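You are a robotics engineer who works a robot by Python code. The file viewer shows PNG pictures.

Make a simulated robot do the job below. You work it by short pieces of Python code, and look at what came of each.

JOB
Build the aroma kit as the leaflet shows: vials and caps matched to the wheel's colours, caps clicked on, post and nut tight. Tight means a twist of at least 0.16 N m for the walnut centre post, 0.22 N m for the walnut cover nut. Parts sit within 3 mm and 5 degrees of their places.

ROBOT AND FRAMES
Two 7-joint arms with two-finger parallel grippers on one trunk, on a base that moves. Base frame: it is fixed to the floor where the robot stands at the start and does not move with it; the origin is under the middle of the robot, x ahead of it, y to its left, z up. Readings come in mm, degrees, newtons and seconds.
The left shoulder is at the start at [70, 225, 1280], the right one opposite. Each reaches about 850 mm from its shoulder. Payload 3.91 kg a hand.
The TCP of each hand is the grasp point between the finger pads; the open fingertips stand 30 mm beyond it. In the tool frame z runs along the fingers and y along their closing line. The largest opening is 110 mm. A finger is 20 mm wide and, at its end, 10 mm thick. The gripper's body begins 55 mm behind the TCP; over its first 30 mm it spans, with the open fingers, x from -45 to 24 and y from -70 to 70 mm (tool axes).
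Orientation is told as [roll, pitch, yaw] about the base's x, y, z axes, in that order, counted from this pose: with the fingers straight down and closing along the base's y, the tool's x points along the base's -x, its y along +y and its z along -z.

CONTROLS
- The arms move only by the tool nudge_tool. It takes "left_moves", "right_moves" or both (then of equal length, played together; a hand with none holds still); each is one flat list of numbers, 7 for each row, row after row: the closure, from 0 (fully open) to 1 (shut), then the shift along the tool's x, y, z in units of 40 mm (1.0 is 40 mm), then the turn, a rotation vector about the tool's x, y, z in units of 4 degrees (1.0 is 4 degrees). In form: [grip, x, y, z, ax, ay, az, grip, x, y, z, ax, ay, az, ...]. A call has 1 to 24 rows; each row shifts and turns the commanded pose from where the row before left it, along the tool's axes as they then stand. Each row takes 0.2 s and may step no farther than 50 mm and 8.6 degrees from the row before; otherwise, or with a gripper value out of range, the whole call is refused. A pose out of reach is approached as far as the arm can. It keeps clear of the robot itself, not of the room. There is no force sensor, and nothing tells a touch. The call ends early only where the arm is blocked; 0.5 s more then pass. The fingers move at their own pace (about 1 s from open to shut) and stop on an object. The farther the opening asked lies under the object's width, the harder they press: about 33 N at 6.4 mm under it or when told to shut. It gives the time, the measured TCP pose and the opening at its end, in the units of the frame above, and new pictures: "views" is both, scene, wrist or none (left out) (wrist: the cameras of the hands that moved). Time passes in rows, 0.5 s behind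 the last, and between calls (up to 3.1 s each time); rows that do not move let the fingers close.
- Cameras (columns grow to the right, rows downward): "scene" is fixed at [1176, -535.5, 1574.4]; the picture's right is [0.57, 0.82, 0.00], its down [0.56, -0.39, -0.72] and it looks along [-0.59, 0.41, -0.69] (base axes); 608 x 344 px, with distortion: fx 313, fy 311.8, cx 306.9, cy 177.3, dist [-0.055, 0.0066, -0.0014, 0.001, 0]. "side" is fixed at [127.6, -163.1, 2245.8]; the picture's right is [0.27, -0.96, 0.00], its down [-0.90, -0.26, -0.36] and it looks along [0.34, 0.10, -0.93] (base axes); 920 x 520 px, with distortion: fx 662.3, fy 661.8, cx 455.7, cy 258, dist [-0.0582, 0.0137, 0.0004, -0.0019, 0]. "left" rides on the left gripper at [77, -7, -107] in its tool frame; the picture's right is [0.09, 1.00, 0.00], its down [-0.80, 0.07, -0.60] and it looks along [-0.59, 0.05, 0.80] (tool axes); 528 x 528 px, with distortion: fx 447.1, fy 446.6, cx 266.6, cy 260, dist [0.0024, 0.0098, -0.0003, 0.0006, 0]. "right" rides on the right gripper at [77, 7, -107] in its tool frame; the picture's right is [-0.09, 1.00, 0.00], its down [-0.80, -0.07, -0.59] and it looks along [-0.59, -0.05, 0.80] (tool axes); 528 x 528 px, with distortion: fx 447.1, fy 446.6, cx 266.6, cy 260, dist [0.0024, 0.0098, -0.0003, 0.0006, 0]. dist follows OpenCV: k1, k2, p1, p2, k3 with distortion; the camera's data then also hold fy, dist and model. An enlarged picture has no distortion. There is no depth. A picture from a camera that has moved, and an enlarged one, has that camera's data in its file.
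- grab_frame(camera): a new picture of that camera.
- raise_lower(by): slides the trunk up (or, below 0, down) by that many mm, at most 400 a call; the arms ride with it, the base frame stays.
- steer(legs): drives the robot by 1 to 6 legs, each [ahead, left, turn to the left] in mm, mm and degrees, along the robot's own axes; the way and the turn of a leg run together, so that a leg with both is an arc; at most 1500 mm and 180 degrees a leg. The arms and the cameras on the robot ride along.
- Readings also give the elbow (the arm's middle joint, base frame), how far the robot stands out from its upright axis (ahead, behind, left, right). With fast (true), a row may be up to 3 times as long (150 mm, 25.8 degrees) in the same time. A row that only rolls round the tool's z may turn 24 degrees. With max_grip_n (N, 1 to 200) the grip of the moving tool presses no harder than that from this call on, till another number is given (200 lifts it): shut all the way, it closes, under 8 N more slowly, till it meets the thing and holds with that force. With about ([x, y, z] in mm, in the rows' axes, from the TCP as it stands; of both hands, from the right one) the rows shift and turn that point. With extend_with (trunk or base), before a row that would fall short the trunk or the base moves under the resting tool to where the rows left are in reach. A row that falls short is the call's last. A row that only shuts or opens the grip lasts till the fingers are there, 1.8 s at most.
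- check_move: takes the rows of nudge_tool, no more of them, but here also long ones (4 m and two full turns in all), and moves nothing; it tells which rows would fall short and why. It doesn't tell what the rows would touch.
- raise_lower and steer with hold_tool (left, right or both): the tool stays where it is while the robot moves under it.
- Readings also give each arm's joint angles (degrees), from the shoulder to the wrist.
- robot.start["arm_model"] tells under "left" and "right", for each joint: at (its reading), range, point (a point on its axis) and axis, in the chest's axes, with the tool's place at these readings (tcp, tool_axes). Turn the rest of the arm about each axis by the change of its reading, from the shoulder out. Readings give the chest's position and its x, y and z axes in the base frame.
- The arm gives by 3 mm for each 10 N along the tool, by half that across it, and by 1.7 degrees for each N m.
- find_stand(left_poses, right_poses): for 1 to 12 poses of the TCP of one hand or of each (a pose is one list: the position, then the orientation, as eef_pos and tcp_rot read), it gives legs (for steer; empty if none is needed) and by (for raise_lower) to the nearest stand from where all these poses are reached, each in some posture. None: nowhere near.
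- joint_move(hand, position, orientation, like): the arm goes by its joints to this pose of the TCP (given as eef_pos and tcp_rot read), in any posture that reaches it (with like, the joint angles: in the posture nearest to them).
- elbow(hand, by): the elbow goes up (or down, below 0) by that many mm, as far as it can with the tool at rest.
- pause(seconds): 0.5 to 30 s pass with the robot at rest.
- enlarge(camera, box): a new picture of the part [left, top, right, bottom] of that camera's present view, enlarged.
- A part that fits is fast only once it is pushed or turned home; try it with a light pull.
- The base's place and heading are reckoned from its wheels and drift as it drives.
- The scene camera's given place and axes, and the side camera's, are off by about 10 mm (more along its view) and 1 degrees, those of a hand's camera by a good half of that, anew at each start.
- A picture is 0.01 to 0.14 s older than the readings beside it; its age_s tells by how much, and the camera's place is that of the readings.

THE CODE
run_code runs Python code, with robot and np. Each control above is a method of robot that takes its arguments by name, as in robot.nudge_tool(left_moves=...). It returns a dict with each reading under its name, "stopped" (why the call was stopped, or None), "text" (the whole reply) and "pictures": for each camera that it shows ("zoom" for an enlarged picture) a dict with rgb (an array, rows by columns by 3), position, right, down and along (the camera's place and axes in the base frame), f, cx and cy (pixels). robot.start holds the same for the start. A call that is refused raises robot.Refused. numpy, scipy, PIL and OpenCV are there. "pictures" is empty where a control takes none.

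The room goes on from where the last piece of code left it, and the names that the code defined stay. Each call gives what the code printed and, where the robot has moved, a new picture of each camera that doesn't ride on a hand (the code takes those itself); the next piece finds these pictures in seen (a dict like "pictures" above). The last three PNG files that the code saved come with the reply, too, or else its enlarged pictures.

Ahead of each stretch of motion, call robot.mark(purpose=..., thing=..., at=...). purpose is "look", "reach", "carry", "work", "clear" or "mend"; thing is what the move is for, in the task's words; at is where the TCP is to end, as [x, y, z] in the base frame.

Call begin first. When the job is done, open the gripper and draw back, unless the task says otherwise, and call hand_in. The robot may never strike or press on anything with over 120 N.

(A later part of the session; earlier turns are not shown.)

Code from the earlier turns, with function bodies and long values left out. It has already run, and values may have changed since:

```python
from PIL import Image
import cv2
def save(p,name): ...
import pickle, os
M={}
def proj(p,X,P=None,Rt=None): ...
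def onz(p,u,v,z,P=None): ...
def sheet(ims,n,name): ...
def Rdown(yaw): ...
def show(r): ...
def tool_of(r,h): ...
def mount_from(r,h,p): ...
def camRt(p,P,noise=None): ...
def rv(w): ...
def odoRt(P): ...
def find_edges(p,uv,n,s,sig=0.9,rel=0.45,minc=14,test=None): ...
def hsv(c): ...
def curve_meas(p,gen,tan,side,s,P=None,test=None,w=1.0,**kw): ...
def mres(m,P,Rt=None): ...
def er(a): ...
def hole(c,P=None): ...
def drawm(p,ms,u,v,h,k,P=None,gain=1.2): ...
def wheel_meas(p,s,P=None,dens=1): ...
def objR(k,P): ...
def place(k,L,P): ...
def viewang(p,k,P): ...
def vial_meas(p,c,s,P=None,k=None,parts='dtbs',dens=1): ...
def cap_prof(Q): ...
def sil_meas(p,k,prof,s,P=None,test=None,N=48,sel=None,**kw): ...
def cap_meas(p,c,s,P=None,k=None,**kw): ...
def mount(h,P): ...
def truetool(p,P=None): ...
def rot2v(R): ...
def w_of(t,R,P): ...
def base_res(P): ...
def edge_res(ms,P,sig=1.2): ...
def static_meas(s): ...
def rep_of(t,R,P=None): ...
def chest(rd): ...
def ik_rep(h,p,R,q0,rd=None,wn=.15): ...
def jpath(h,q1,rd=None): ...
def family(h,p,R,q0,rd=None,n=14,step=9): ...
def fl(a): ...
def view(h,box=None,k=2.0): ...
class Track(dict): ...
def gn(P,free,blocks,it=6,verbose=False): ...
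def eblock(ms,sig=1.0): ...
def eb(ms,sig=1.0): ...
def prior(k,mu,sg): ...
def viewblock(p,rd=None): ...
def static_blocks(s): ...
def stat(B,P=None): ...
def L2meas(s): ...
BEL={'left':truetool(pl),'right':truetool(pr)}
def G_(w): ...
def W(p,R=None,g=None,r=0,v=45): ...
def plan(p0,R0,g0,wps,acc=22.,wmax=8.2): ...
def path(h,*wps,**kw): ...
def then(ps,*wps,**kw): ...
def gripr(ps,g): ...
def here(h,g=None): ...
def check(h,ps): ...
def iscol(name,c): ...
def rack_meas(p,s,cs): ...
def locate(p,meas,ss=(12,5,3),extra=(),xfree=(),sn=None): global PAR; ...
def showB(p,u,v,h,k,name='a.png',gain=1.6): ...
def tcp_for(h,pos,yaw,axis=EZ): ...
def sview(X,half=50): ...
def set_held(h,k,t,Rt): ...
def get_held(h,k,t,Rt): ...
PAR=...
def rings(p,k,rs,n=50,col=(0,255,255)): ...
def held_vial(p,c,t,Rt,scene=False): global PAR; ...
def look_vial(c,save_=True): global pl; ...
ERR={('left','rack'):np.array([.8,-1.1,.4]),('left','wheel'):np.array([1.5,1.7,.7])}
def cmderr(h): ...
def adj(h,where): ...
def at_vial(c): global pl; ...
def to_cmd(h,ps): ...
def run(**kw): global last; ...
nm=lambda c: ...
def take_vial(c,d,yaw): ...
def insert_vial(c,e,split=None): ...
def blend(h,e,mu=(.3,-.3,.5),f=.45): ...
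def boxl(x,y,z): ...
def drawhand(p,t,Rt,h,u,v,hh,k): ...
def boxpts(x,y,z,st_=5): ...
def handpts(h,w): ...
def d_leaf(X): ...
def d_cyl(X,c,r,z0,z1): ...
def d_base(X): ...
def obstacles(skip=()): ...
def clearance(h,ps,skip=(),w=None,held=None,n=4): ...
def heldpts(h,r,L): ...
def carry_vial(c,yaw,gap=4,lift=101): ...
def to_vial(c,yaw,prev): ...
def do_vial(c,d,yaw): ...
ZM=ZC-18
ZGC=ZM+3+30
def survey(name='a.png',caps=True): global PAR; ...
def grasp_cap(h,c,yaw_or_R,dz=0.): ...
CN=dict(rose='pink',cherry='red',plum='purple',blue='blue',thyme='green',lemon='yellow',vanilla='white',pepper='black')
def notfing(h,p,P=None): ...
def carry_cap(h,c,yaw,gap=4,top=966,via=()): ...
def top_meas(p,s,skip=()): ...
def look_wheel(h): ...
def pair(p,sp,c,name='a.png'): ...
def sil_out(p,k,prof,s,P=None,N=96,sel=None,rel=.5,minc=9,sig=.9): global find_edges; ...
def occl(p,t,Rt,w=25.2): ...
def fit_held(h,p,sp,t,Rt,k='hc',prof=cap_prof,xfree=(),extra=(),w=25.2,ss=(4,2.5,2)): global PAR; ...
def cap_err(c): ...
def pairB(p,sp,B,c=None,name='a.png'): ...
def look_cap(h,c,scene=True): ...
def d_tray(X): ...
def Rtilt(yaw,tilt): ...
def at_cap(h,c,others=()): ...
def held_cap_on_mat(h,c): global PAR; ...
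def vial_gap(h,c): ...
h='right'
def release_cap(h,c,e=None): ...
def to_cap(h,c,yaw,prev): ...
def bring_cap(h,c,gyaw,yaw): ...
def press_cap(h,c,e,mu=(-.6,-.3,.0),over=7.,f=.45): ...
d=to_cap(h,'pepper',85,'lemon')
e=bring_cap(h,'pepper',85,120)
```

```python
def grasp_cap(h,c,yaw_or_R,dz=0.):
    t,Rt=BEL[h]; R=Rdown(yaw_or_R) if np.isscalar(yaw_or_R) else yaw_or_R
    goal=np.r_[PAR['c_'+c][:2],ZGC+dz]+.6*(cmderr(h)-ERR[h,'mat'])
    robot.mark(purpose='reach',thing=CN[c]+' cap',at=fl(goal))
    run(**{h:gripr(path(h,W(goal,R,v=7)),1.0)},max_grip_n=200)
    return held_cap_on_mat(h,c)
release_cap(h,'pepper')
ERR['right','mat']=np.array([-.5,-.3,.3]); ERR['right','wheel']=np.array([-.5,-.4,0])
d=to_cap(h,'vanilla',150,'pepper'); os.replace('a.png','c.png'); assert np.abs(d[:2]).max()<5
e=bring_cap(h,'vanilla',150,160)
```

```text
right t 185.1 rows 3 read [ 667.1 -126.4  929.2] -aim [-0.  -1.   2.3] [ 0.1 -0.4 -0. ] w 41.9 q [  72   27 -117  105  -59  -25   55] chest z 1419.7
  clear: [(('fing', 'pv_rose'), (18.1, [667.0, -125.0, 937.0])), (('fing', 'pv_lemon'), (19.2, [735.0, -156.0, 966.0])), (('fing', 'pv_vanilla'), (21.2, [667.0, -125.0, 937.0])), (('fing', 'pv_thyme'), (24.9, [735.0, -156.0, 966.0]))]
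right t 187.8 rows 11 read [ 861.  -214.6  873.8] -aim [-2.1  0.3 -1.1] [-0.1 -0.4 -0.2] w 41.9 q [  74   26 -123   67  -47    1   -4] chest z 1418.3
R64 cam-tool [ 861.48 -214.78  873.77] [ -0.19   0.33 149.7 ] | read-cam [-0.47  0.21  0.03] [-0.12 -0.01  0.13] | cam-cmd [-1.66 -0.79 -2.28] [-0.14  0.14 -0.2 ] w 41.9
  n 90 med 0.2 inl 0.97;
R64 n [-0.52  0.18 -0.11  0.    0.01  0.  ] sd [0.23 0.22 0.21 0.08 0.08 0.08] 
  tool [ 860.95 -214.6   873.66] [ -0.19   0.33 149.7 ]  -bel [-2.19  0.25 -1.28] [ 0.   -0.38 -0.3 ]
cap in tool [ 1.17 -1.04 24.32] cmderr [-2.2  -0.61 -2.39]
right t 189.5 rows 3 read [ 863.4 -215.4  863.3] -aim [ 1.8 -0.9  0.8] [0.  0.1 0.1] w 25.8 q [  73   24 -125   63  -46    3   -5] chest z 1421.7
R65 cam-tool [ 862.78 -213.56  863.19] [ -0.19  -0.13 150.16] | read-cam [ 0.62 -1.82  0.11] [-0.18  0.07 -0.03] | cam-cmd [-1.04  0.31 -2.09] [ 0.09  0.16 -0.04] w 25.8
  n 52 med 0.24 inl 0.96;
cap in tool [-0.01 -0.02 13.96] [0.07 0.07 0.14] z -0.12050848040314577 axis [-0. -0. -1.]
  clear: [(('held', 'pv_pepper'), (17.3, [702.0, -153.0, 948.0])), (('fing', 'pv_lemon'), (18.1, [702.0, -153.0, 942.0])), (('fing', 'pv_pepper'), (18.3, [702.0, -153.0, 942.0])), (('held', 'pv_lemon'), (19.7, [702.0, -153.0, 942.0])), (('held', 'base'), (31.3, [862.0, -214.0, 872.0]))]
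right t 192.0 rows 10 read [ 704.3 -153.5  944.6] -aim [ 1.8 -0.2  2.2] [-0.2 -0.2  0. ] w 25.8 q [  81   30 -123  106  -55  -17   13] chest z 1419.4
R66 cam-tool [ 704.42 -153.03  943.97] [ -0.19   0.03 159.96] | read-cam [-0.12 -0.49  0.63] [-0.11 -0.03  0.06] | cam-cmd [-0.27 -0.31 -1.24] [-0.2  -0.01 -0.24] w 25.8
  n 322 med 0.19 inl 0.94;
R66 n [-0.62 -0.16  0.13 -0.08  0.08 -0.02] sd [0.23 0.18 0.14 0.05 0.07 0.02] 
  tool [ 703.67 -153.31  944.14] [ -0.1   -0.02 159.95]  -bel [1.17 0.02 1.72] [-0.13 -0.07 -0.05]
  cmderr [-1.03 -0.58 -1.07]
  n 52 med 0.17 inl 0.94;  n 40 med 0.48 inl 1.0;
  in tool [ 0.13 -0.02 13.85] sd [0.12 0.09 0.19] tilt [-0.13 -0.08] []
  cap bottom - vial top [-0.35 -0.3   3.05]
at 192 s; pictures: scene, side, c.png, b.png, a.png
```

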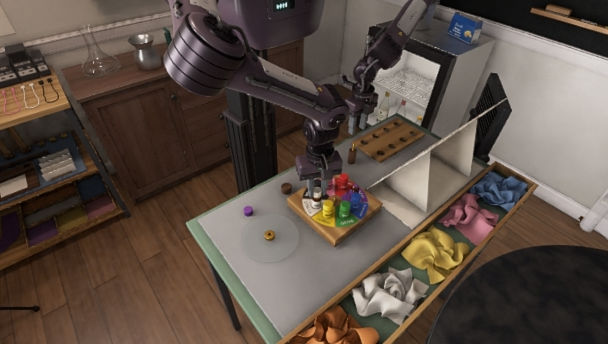

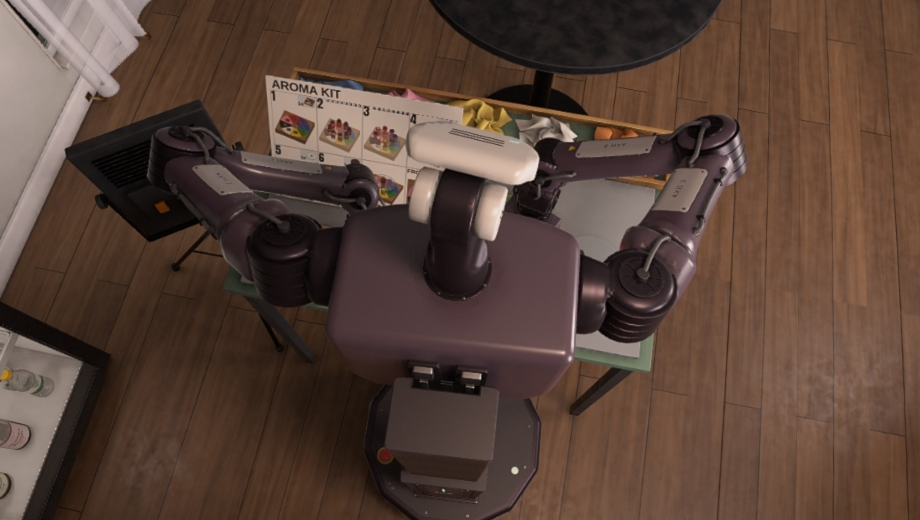

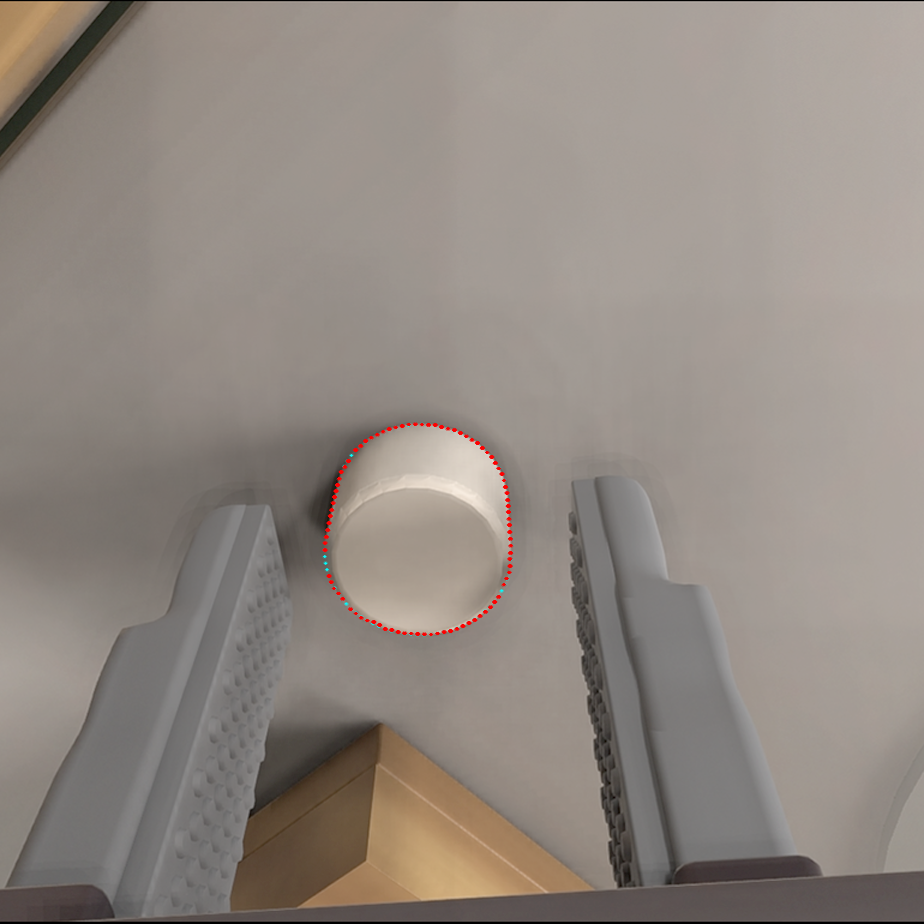

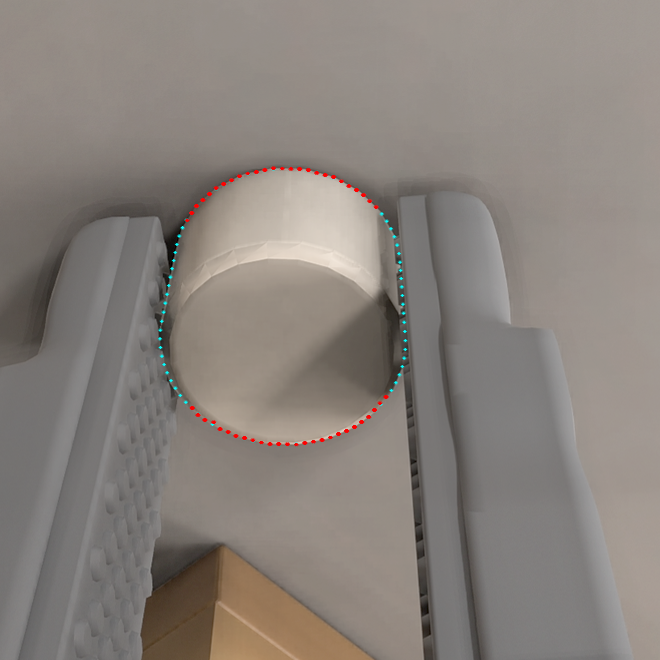

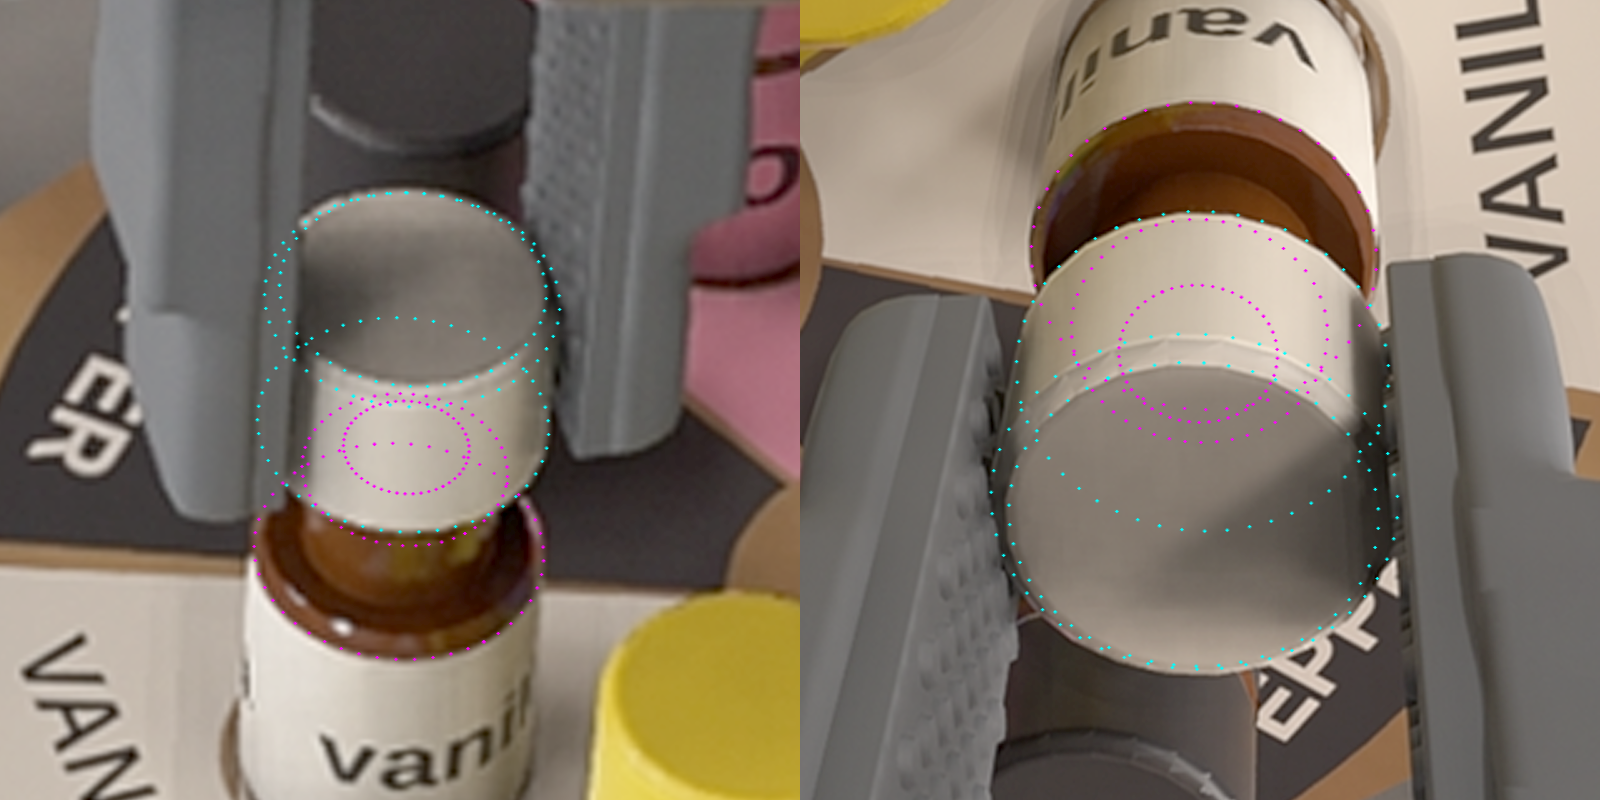

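```python
press_cap(h,'vanilla',e,mu=(-.7,-.4,-.7))
```

```text
right t 193.5 rows 6 read [ 703.5 -153.2  929. ] -aim [-0.4 -0.1  7.1] [ 0.  -0.2  0.1] w 25.8 q [  79   29 -124  103  -54  -17   11] chest z 1419.6
R67 cam-tool [ 704.47 -153.28  929.86] [ -0.19   0.26 159.88] | read-cam [-0.96  0.07 -0.86] [0.03 0.05 0.15] | cam-cmd [-0.43 -0.78  6.87] [-0.28 -0.22 -0.32] w 25.8
  n 316 med 0.23 inl 0.91;
R67 n [-0.38  0.66 -0.77 -0.05  0.09  0.09] sd [0.2  0.17 0.12 0.05 0.06 0.02] 
  tool [ 703.86 -152.82  929.17] [ -0.11   0.19 159.96]  -bel [-0.01  0.27  7.24] [-0.06 -0.2   0.02]
  cmderr [-1.04 -0.32  6.17]
  n 52 med 0.18 inl 0.98;  n 40 med 0.48 inl 1.0;
  in tool [ 0.1   0.03 13.84] sd [0.12 0.09 0.19] tilt [-0.17 -0.32] []
  cap bottom - vial top [ -0.08   0.12 -11.91]
overtravel 7.075192530781177
right t 194.5 rows 3 read [ 704.5 -154.   933.9] -aim [ 0.6 -1.2 -6.6] [0.  0.1 0.1] w 25.8 q [  80   29 -123  104  -54  -18   12] chest z 1418.8
R68 cam-tool [ 704.38 -152.59  932.75] [ -0.08   0.11 159.97] | read-cam [ 0.11 -1.43  1.15] [0.02 0.   0.06] | cam-cmd [-0.51 -0.08 -1.62] [-0.33 -0.04 -0.23] w 25.8
  n 312 med 0.2 inl 0.94;
R68 n [-0.72 -0.25  0.06 -0.03  0.07  0.  ] sd [0.21 0.16 0.13 0.05 0.06 0.02] 
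  tool [ 703.53 -152.88  932.88] [ -0.03   0.05 159.97]  -bel [-0.33 -0.06 -7.66] [-0.03  0.16  0.01]
  cmderr [-1.37 -0.38 -1.49]
  n 52 med 0.17 inl 1.0;  n 40 med 0.43 inl 0.98;
  in tool [ 0.12  0.02 13.8 ] sd [0.12 0.09 0.19] tilt [-0.17 -0.18] []
  cap bottom - vial top [-0.47  0.05 -8.16]
  n 34 med 0.35 inl 1.0;
neck in cap [np.float64(12.13126476400521)]
lift [np.float64(3.7125507122020736)]
at 194 s; pictures: scene, side, b.png, a.png
```

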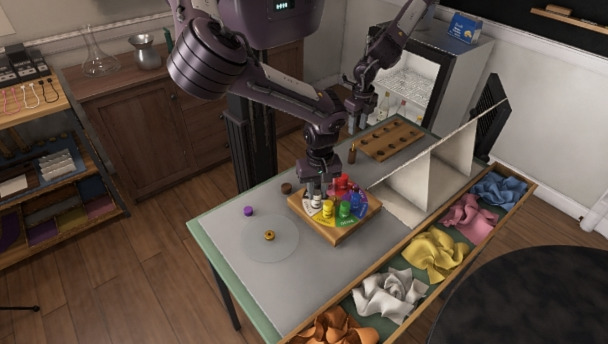

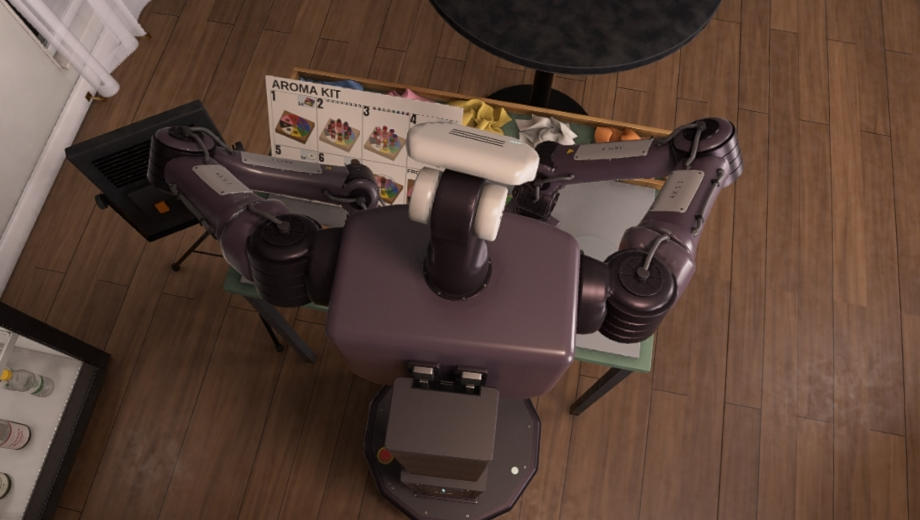

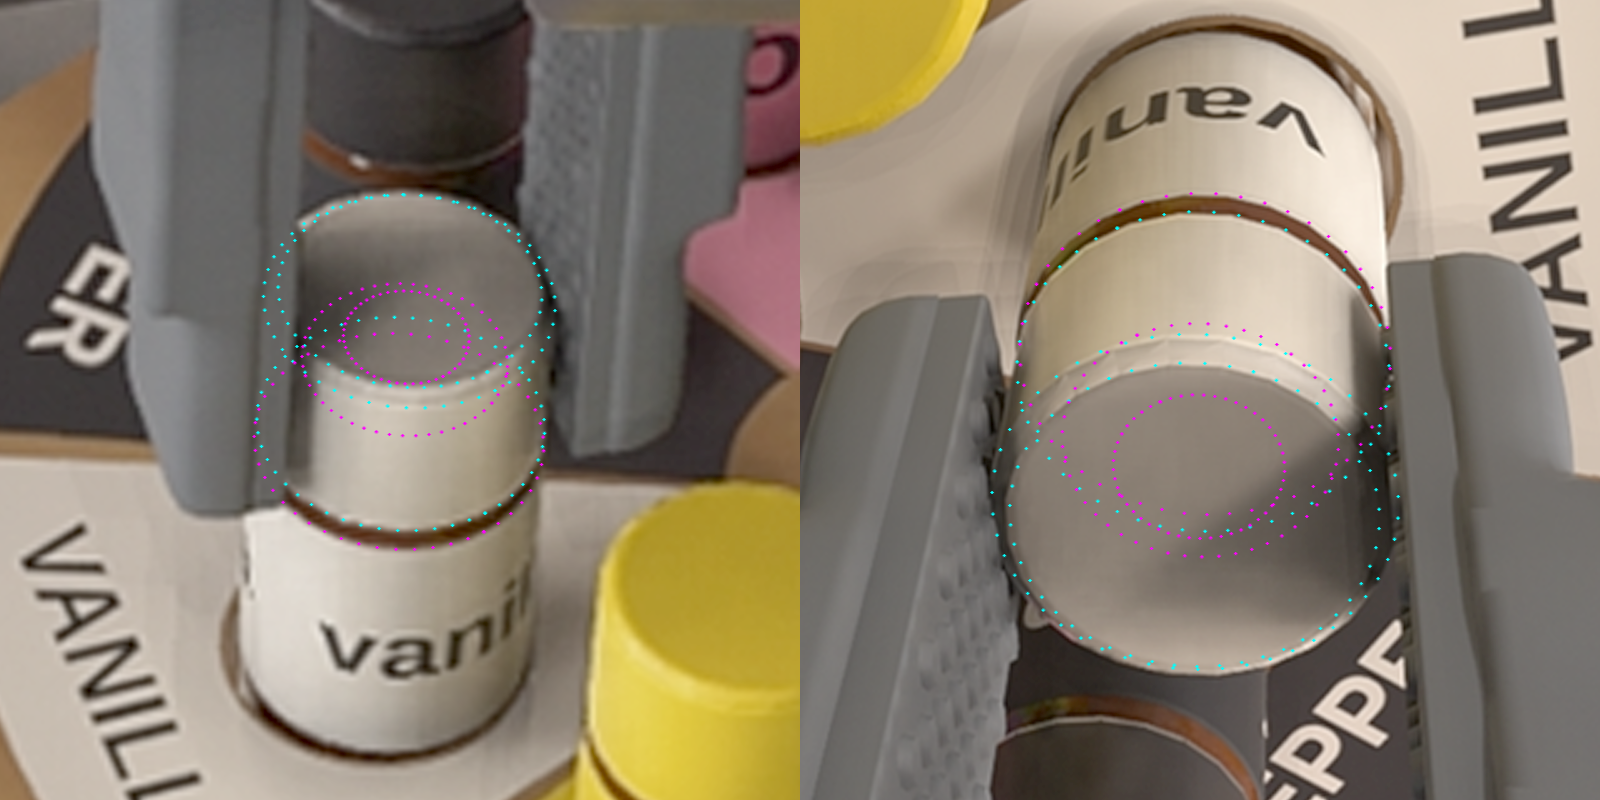

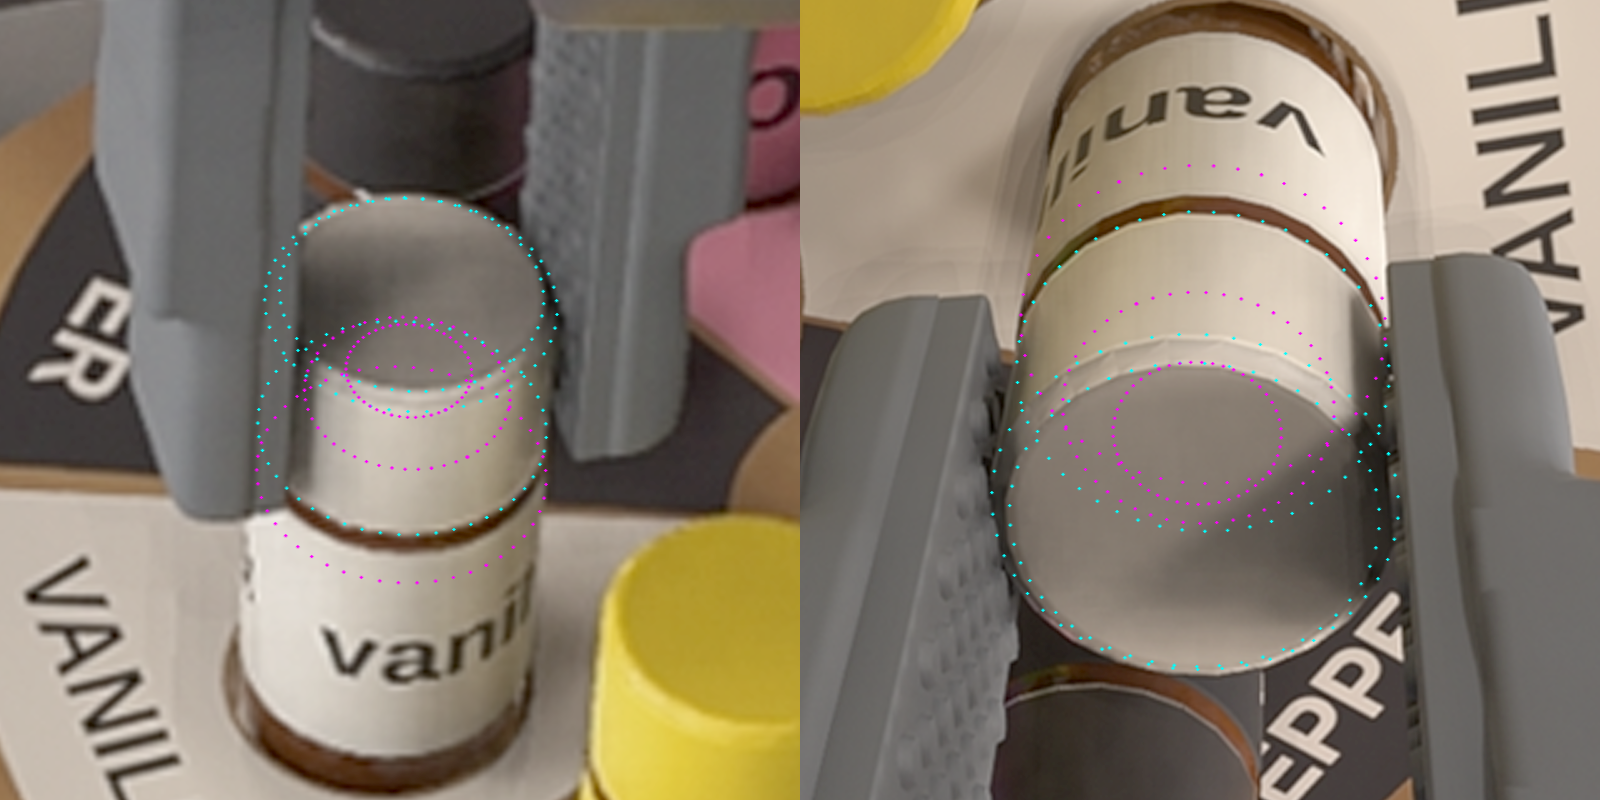

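```python
release_cap(h,'vanilla')
ERR['right','mat']=np.array([-.8,-.3,-.8]); ERR['right','wheel']=np.array([-.8,-.4,-1.])
clearance(h,[(np.r_[PAR['c_plum'][:2],ZGC],Rdown(175),G_(42))],skip=('mat','c_plum'))
d=to_cap(h,'plum',175,'vanilla'); os.replace('a.png','c.png'); assert np.abs(d[:2]).max()<5
e=bring_cap(h,'plum',175,158)
```

```text
right t 195.3 rows 3 read [ 704.3 -153.4  927.6] -aim [ 0.8 -0.5 -0.4] [-0.  -0.   0.1] w 41.9 q [  79   29 -123  103  -54  -18   12] chest z 1418.9
  clear: [(('fing', 'cover'), (19.5, [597.0, -320.0, 864.0])), (('body', 'base'), (79.5, [597.0, -320.0, 864.0])), (('fing', 'base'), (80.5, [597.0, -320.0, 864.0])), (('body', 'cover'), (84.0, [597.0, -320.0, 864.0]))]
  clear: [(('fing', 'pv_lemon'), (17.2, [704.0, -153.0, 937.0])), (('fing', 'pv_pepper'), (20.2, [704.0, -153.0, 937.0])), (('fing', 'cover'), (22.5, [597.0, -321.0, 876.0])), (('fing', 'pv_thyme'), (40.9, [704.0, -153.0, 937.0]))]
right t 197.9 rows 11 read [ 599.4 -320.5  877.7] -aim [2.7 0.  2. ] [0.4 0.1 0.1] w 41.9 q [  60   64 -124  115  -34  -34  -38] chest z 1417.4
R69 cam-tool [ 597.8  -319.91  876.03] [ -0.42  -0.14 175.16] | read-cam [ 1.6  -0.61  1.67] [-0.03 -0.04 -0.03] | cam-cmd [-0.28  0.25 -1.12] [ 0.07  0.13 -0.07] w 41.9
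  n 94 med 0.24 inl 1.0;
R69 n [ 0.17 -0.64  1.04 -0.01  0.01  0.  ] sd [0.24 0.23 0.21 0.08 0.08 0.08] 
  tool [ 597.94 -320.56  877.08] [ -0.42  -0.15 175.16]  -bel [ 1.23 -0.02  1.42] [0.43 0.11 0.16]
cap in tool [-0.6   0.16 27.73] cmderr [-0.13 -0.4  -0.07]
right t 200.3 rows 4 read [ 598.3 -322.5  863.3] -aim [ 0.6 -2.  -1.2] [-0. -0.  0.] w 25.8 q [  59   62 -124  112  -32  -34  -39] chest z 1417.4
R70 cam-tool [ 597.87 -321.21  863.78] [  0.04  -0.07 175.1 ] | read-cam [ 0.42 -1.31 -0.48] [ 0.03 -0.07 -0.08] | cam-cmd [ 0.05 -1.09 -1.24] [0.03 0.22 0.03] w 25.8
  n 51 med 0.24 inl 0.94;
cap in tool [-1.08 -0.06 13.57] [0.09 0.04 0.14] z 0.8591062055529619 axis [-0.  0. -1.]
  clear: [(('fing', 'pv_cherry'), (16.9, [736.0, -38.0, 945.0])), (('held', 'pv_blue'), (18.6, [736.0, -38.0, 945.0])), (('held', 'pv_cherry'), (18.9, [736.0, -38.0, 945.0])), (('fing', 'pv_blue'), (19.3, [736.0, -38.0, 945.0])), (('held', 'cover'), (19.8, [598.0, -321.0, 874.0]))]
right t 204.1 rows 13 read [736.5 -36.8 944.1] -aim [ 0.7  1.1 -1.3] [-0.1 -0.3  0. ] w 25.8 q [  69   13 -104   83  -69  -18   11] chest z 1421.6
R71 cam-tool [734.04 -37.06 944.52] [ -0.01   0.05 157.86] | read-cam [ 2.42  0.29 -0.42] [-0.06 -0.13  0.17] | cam-cmd [-1.81  0.42 -1.31] [ 0.07  0.01 -0.21] w 25.8
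  n 323 med 0.24 inl 0.94;
R71 n [ 0.73 -0.43 -0.42 -0.06  0.08  0.15] sd [0.19 0.24 0.13 0.07 0.06 0.02] 
  tool [734.5  -37.79 944.16] [  0.08  -0.   158.01]  -bel [-1.21  0.09 -1.2 ] [-0.06 -0.05  0.01]
  cmderr [-1.35 -0.31 -1.67]
  n 51 med 0.29 inl 0.94;  n 35 med 0.18 inl 0.91;
  in tool [-0.9   0.08 13.38] sd [0.12 0.1  0.19] tilt [-0.03 -0.07] []
  cap bottom - vial top [-0.4  -0.13  3.52]
at 204 s; pictures: scene, side, c.png, b.png, a.png
```

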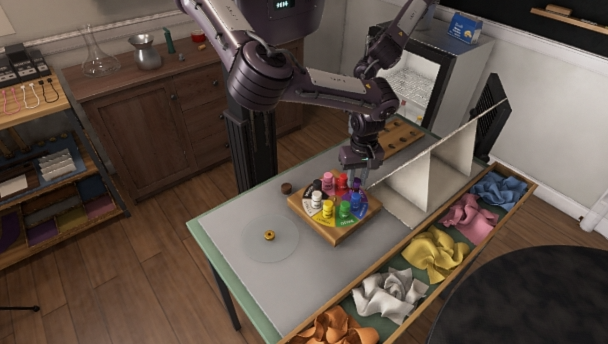

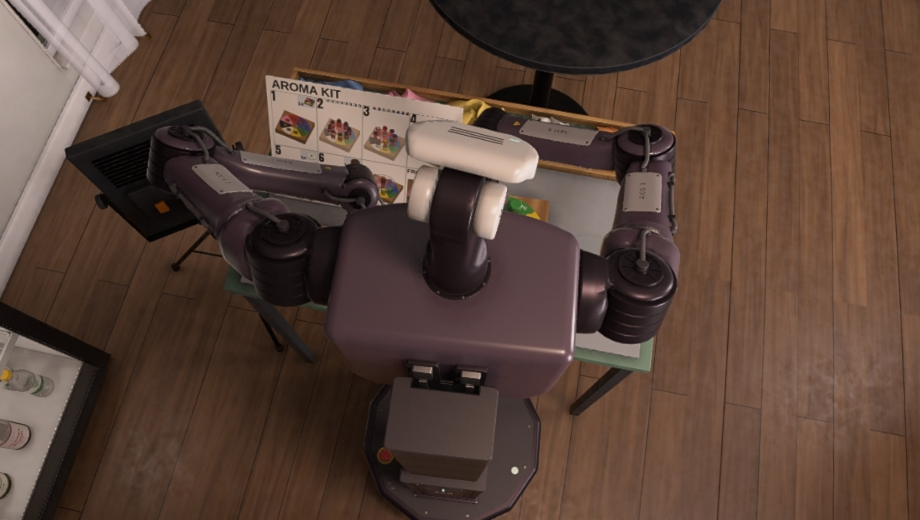

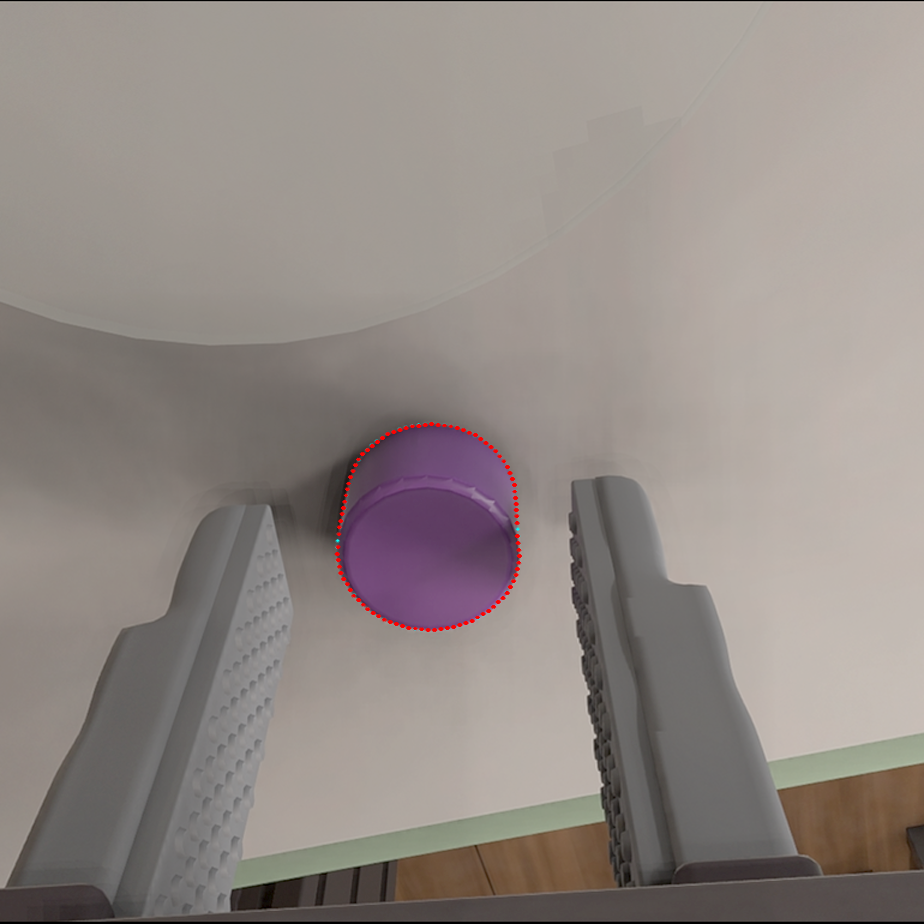

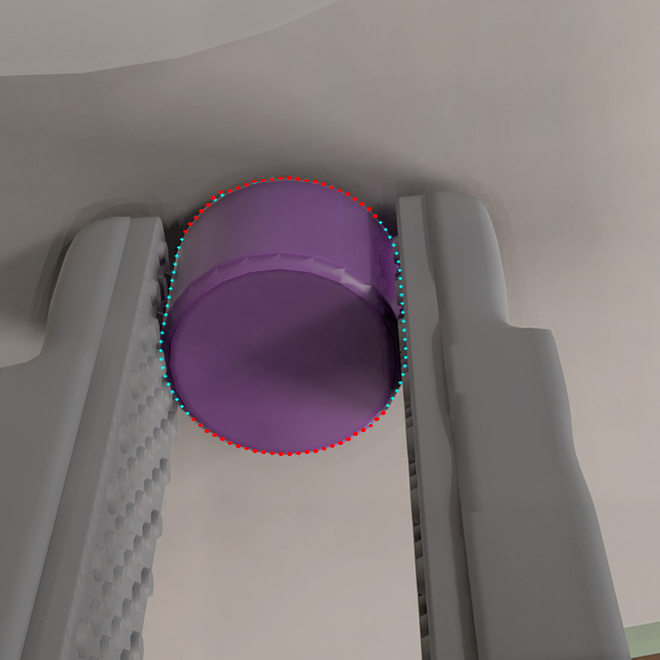

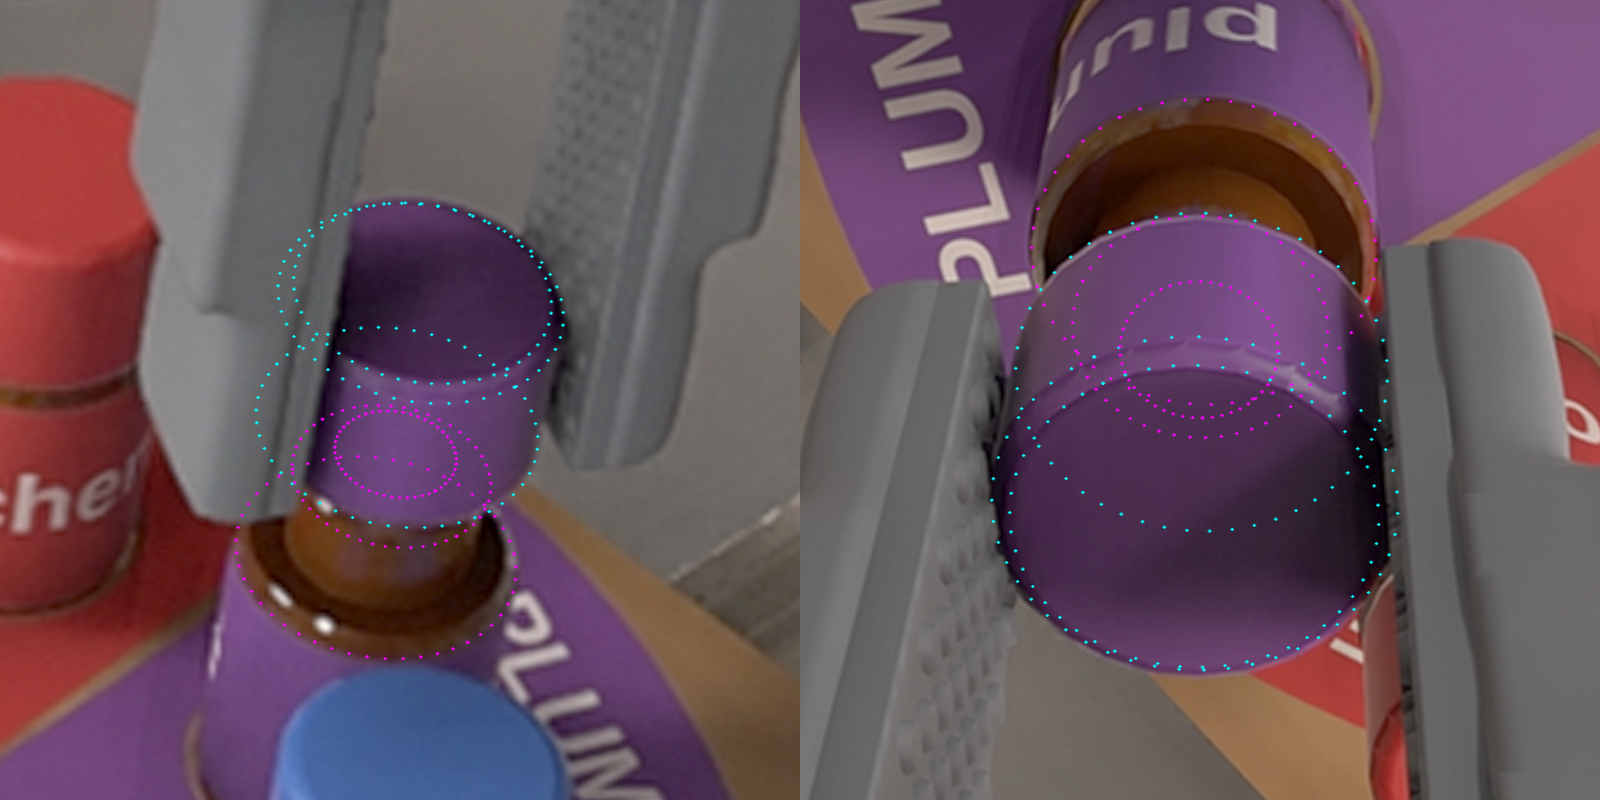

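```python
press_cap(h,'plum',e,mu=(-1,-.4,-1.2))
pl=view('left'); save(pl,'c.png')
```

```text
right t 205.6 rows 6 read [736.4 -36.8 929.1] -aim [1.6 0.9 7.7] [-0.  -0.3  0. ] w 25.8 q [  67   12 -104   80  -67  -19    9] chest z 1421.7
R72 cam-tool [736.19 -36.55 928.59] [  0.07   0.14 158.11] | read-cam [ 0.17 -0.22  0.51] [ 0.   -0.17 -0.08] | cam-cmd [0.1  0.76 5.5 ] [-0.03 -0.04  0.04] w 25.8
  n 291 med 0.27 inl 0.95;
R72 n [-1.1  -1.02 -0.44  0.03  0.07 -0.04] sd [0.17 0.2  0.13 0.06 0.06 0.02] 
  tool [734.99 -37.46 928.25] [  0.06   0.07 158.07]  -bel [0.25 0.16 6.83] [-0.01 -0.07  0.06]
  cmderr [-1.1  -0.16  5.16]
  n 51 med 0.3 inl 0.94;  n 35 med 0.12 inl 0.91;
  in tool [-0.78  0.11 13.14] sd [0.12 0.1  0.19] tilt [ 0.01 -0.18] []
  cap bottom - vial top [  0.25   0.13 -12.15]
overtravel 6.614741085582798
right t 206.7 rows 3 read [735.8 -38.5 933.8] -aim [ 0.8 -1.  -5.4] [ 0.  -0.1 -0. ] w 25.8 q [  68   12 -104   81  -68  -19    9] chest z 1422.4
R73 cam-tool [735.69 -37.91 932.56] [  0.03   0.09 157.99] | read-cam [ 0.06 -0.55  1.24] [-0.01 -0.11  0.04] | cam-cmd [-0.4  -0.61 -1.45] [ 0.01 -0.01 -0.08] w 25.8
  n 292 med 0.25 inl 0.97;
R73 n [ 0.03 -0.88  0.27  0.01  0.12  0.02] sd [0.17 0.22 0.13 0.06 0.06 0.02] 
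  tool [735.48 -38.8  932.99] [  0.07  -0.02 158.01]  -bel [ 0.49 -1.33 -6.18] [ 0.03  0.09 -0.06]
  cmderr [-0.61 -1.49 -1.02]
  n 51 med 0.28 inl 0.9;  n 35 med 0.35 inl 0.86;
  in tool [-0.85  0.08 13.28] sd [0.12 0.1  0.2 ] tilt [ 0.07 -0.13] []
  cap bottom - vial top [ 0.65 -1.12 -7.54]
  n 63 med 0.27 inl 0.9;
neck in cap [np.float64(12.063042045402312)]
lift [np.float64(4.739414777049319)]
L74 cam-tool [546.41 126.42 956.21] [-0.04 -0.2   4.72] | read-cam [0.73 0.42 1.99] [0.04 0.   0.01] | cam-cmd [ 0.08  1.81 -0.15] [-0.24 -0.26 -0.07] w 42.4
at 207 s; pictures: scene, side, b.png, a.png, c.png
```

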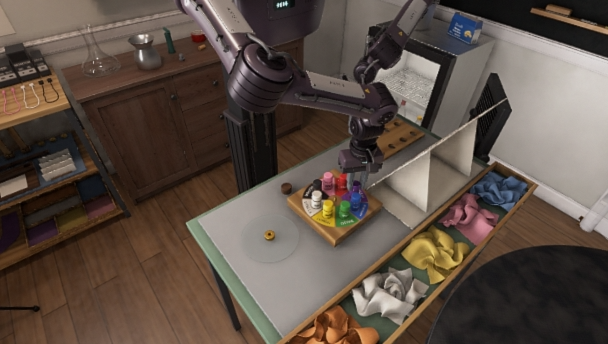

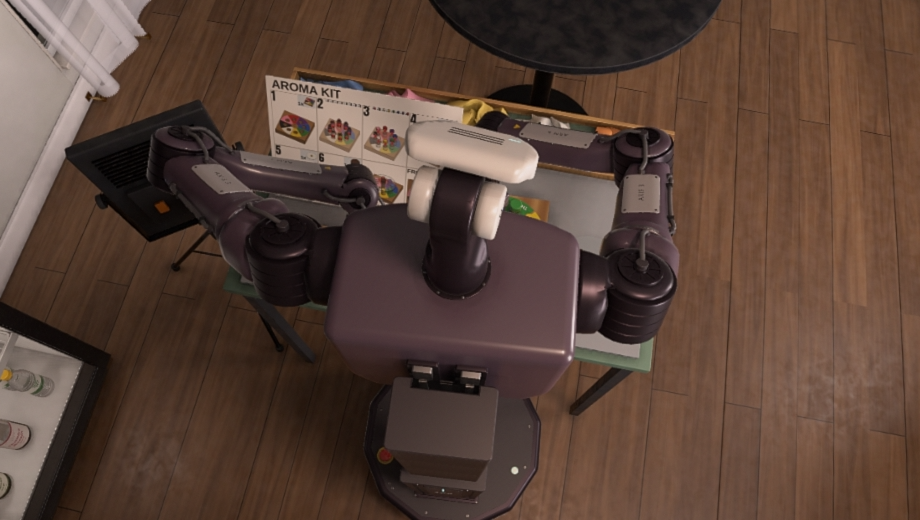

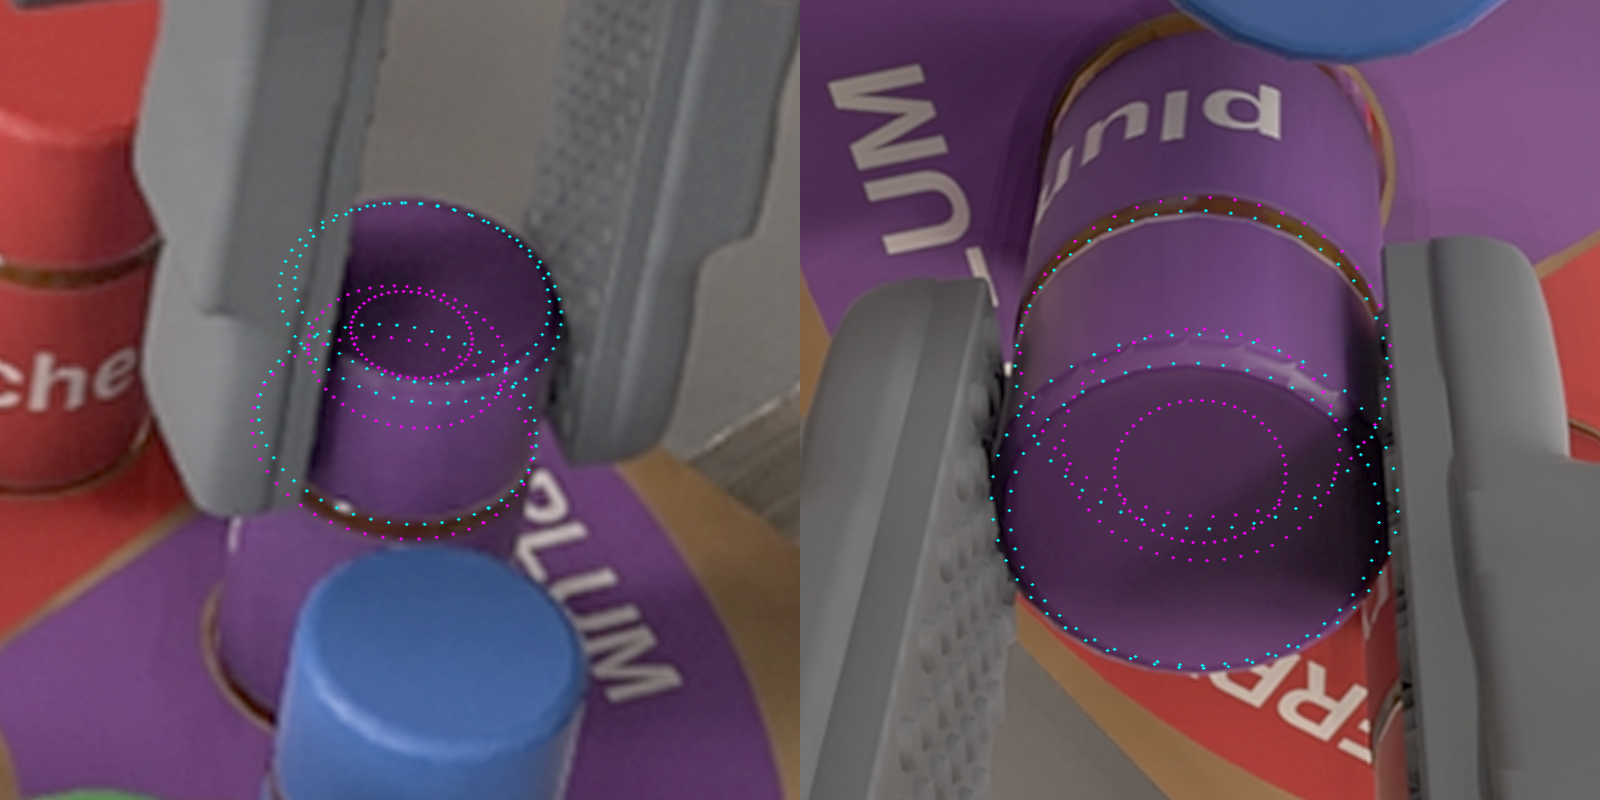

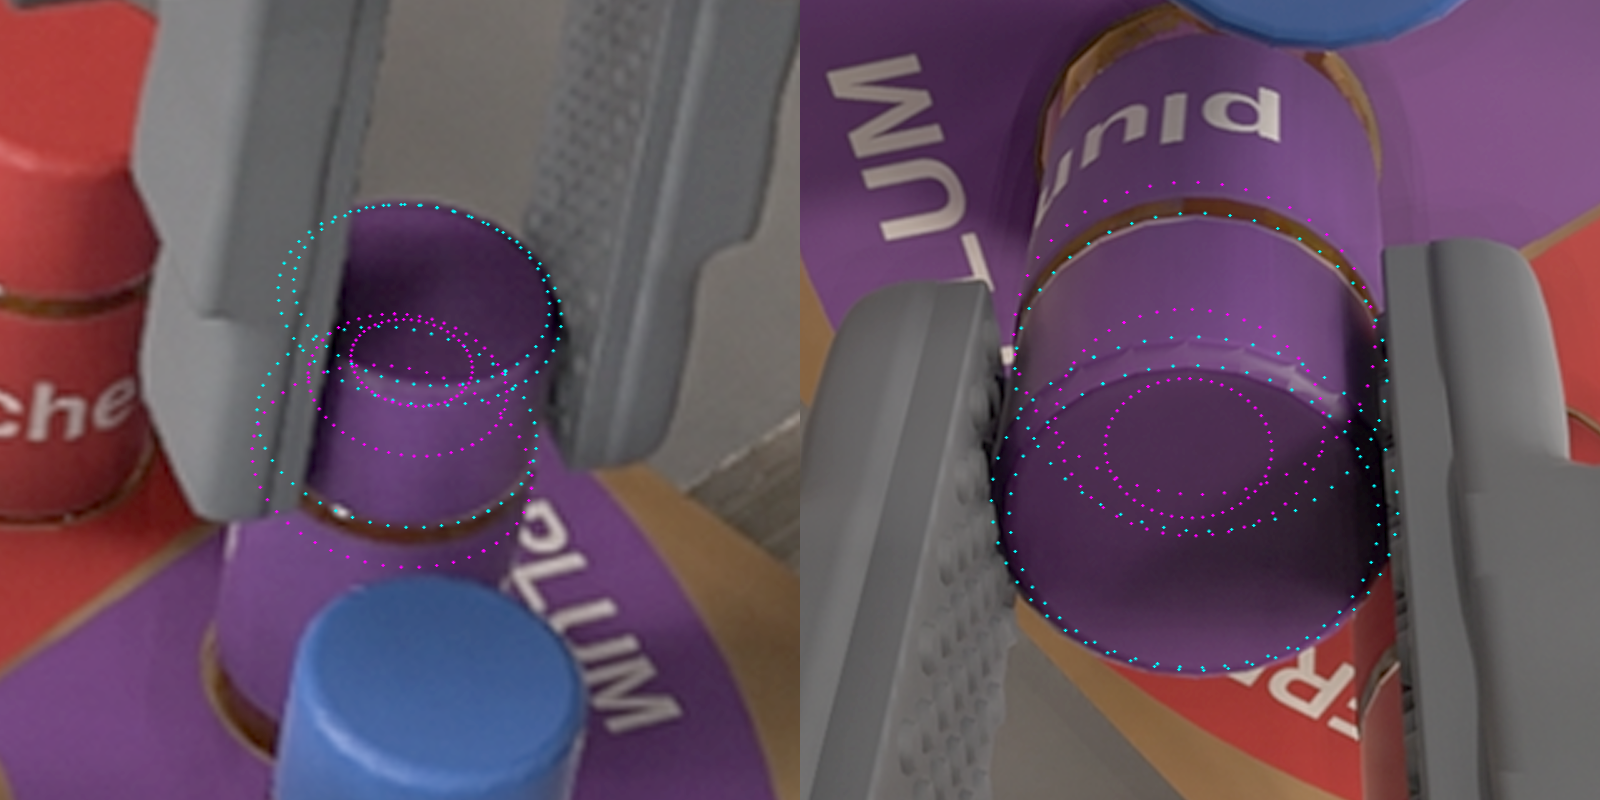

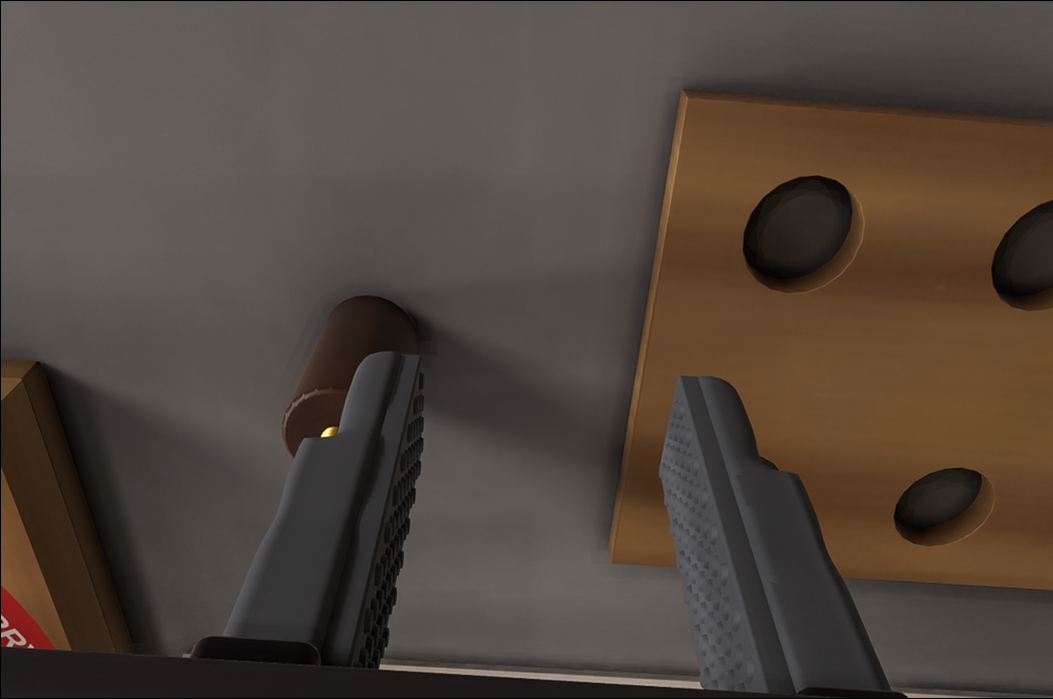

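```python
print(sorted(os.listdir('pics'))[:12],len(os.listdir('pics')))
sp=sview(PAR['post']-[0,30,40],50.5); 
u,v=proj(sp,PAR['post'])[0]; print(u,v)
save(sp,'a.png')
for k in('L15','L20','L23'):
    print(k,M[k]['rd']['t'],proj(M[k],PAR['post']-[0,0,80]))
print(onz(pl,367,297,ZM))
```

```text
['000_left.json', '000_left.png', '000_right.json', '000_right.png', '000_scene.json', '000_scene.png', '000_side.json', '000_side.png', '001_scene.json', '001_scene.png', '001_side.json', '001_side.png'] 1524
351.16155082724174 101.50754105699104
L15 54.5 [[337.59 720.46]]
L20 65.6 [[550.61 588.21]]
L23 77.8 [[231.29 558.85]]
[572.22  81.87 831.35]
at 207 s; pictures: a.png
```

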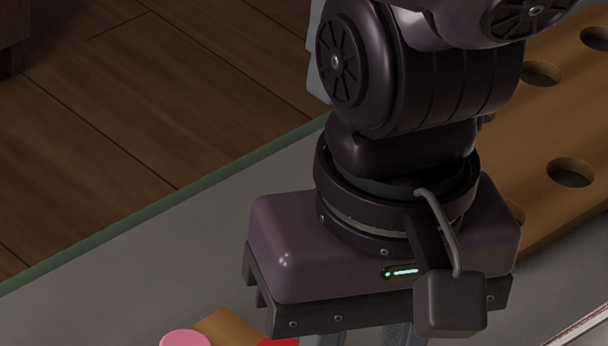

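```python
import json,glob
fs=sorted(glob.glob('pics/*_scene.png')); print(len(fs),fs[:40])
print(open(fs[5].replace('.png','.json')).read()[:600])
ims=[]
for f in fs[:40]:
    im=np.asarray(Image.open(f).convert('RGB'))
    if im.shape[1]!=608 or im.shape[0]!=344: continue
    c_=cv2.resize(im[115:185,325:395],None,fx=3,fy=3,interpolation=cv2.INTER_CUBIC); cv2.putText(c_,f[5:-10],(2,14),0,.5,(255,255,0)); ims.append(c_)
sheet(ims,8,'a.png')
```

```text
53 ['pics/000_scene.png', 'pics/001_scene.png', 'pics/037_scene.png', 'pics/085_scene.png', 'pics/113_scene.png', 'pics/115_scene.png', 'pics/122_scene.png', 'pics/127_scene.png', 'pics/129_scene.png', 'pics/130_scene.png', 'pics/152_scene.png', 'pics/173_scene.png', 'pics/182_scene.png', 'pics/193_scene.png', 'pics/203_scene.png', 'pics/212_scene.png', 'pics/223_scene.png', 'pics/234_scene.png', 'pics/251_scene.png', 'pics/262_scene.png', 'pics/273_scene.png', 'pics/292_scene.png', 'pics/303_scene.png', 'pics/328_scene.png', 'pics/339_scene.png', 'pics/358_scene.png', 'pics/387_scene.png', 'pics/416_scene.png', 'pics/445_scene.png', 'pics/456_scene.png', 'pics/464_scene.png', 'pics/475_scene.png', 'pics/485_scene.png', 'pics/504_scene.png', 'pics/516_scene.png', 'pics/533_scene.png', 'pics/552_scene.png', 'pics/555_scene.png', 'pics/565_scene.png', 'pics/582_scene.png']
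{"position": [1176.0, -535.5, 1574.4], "right": [0.572, 0.8203, 0.0], "down": [0.5649, -0.3939, -0.725], "along": [-0.5947, 0.4147, -0.6887], "f": 313.0, "cx": 306.9, "cy": 177.3, "fy": 311.8, "dist": [-0.055, 0.0066, -0.0014, 0.001, 0], "model": "radial", "age_s": 0.044}
at 207 s; pictures: a.png
```

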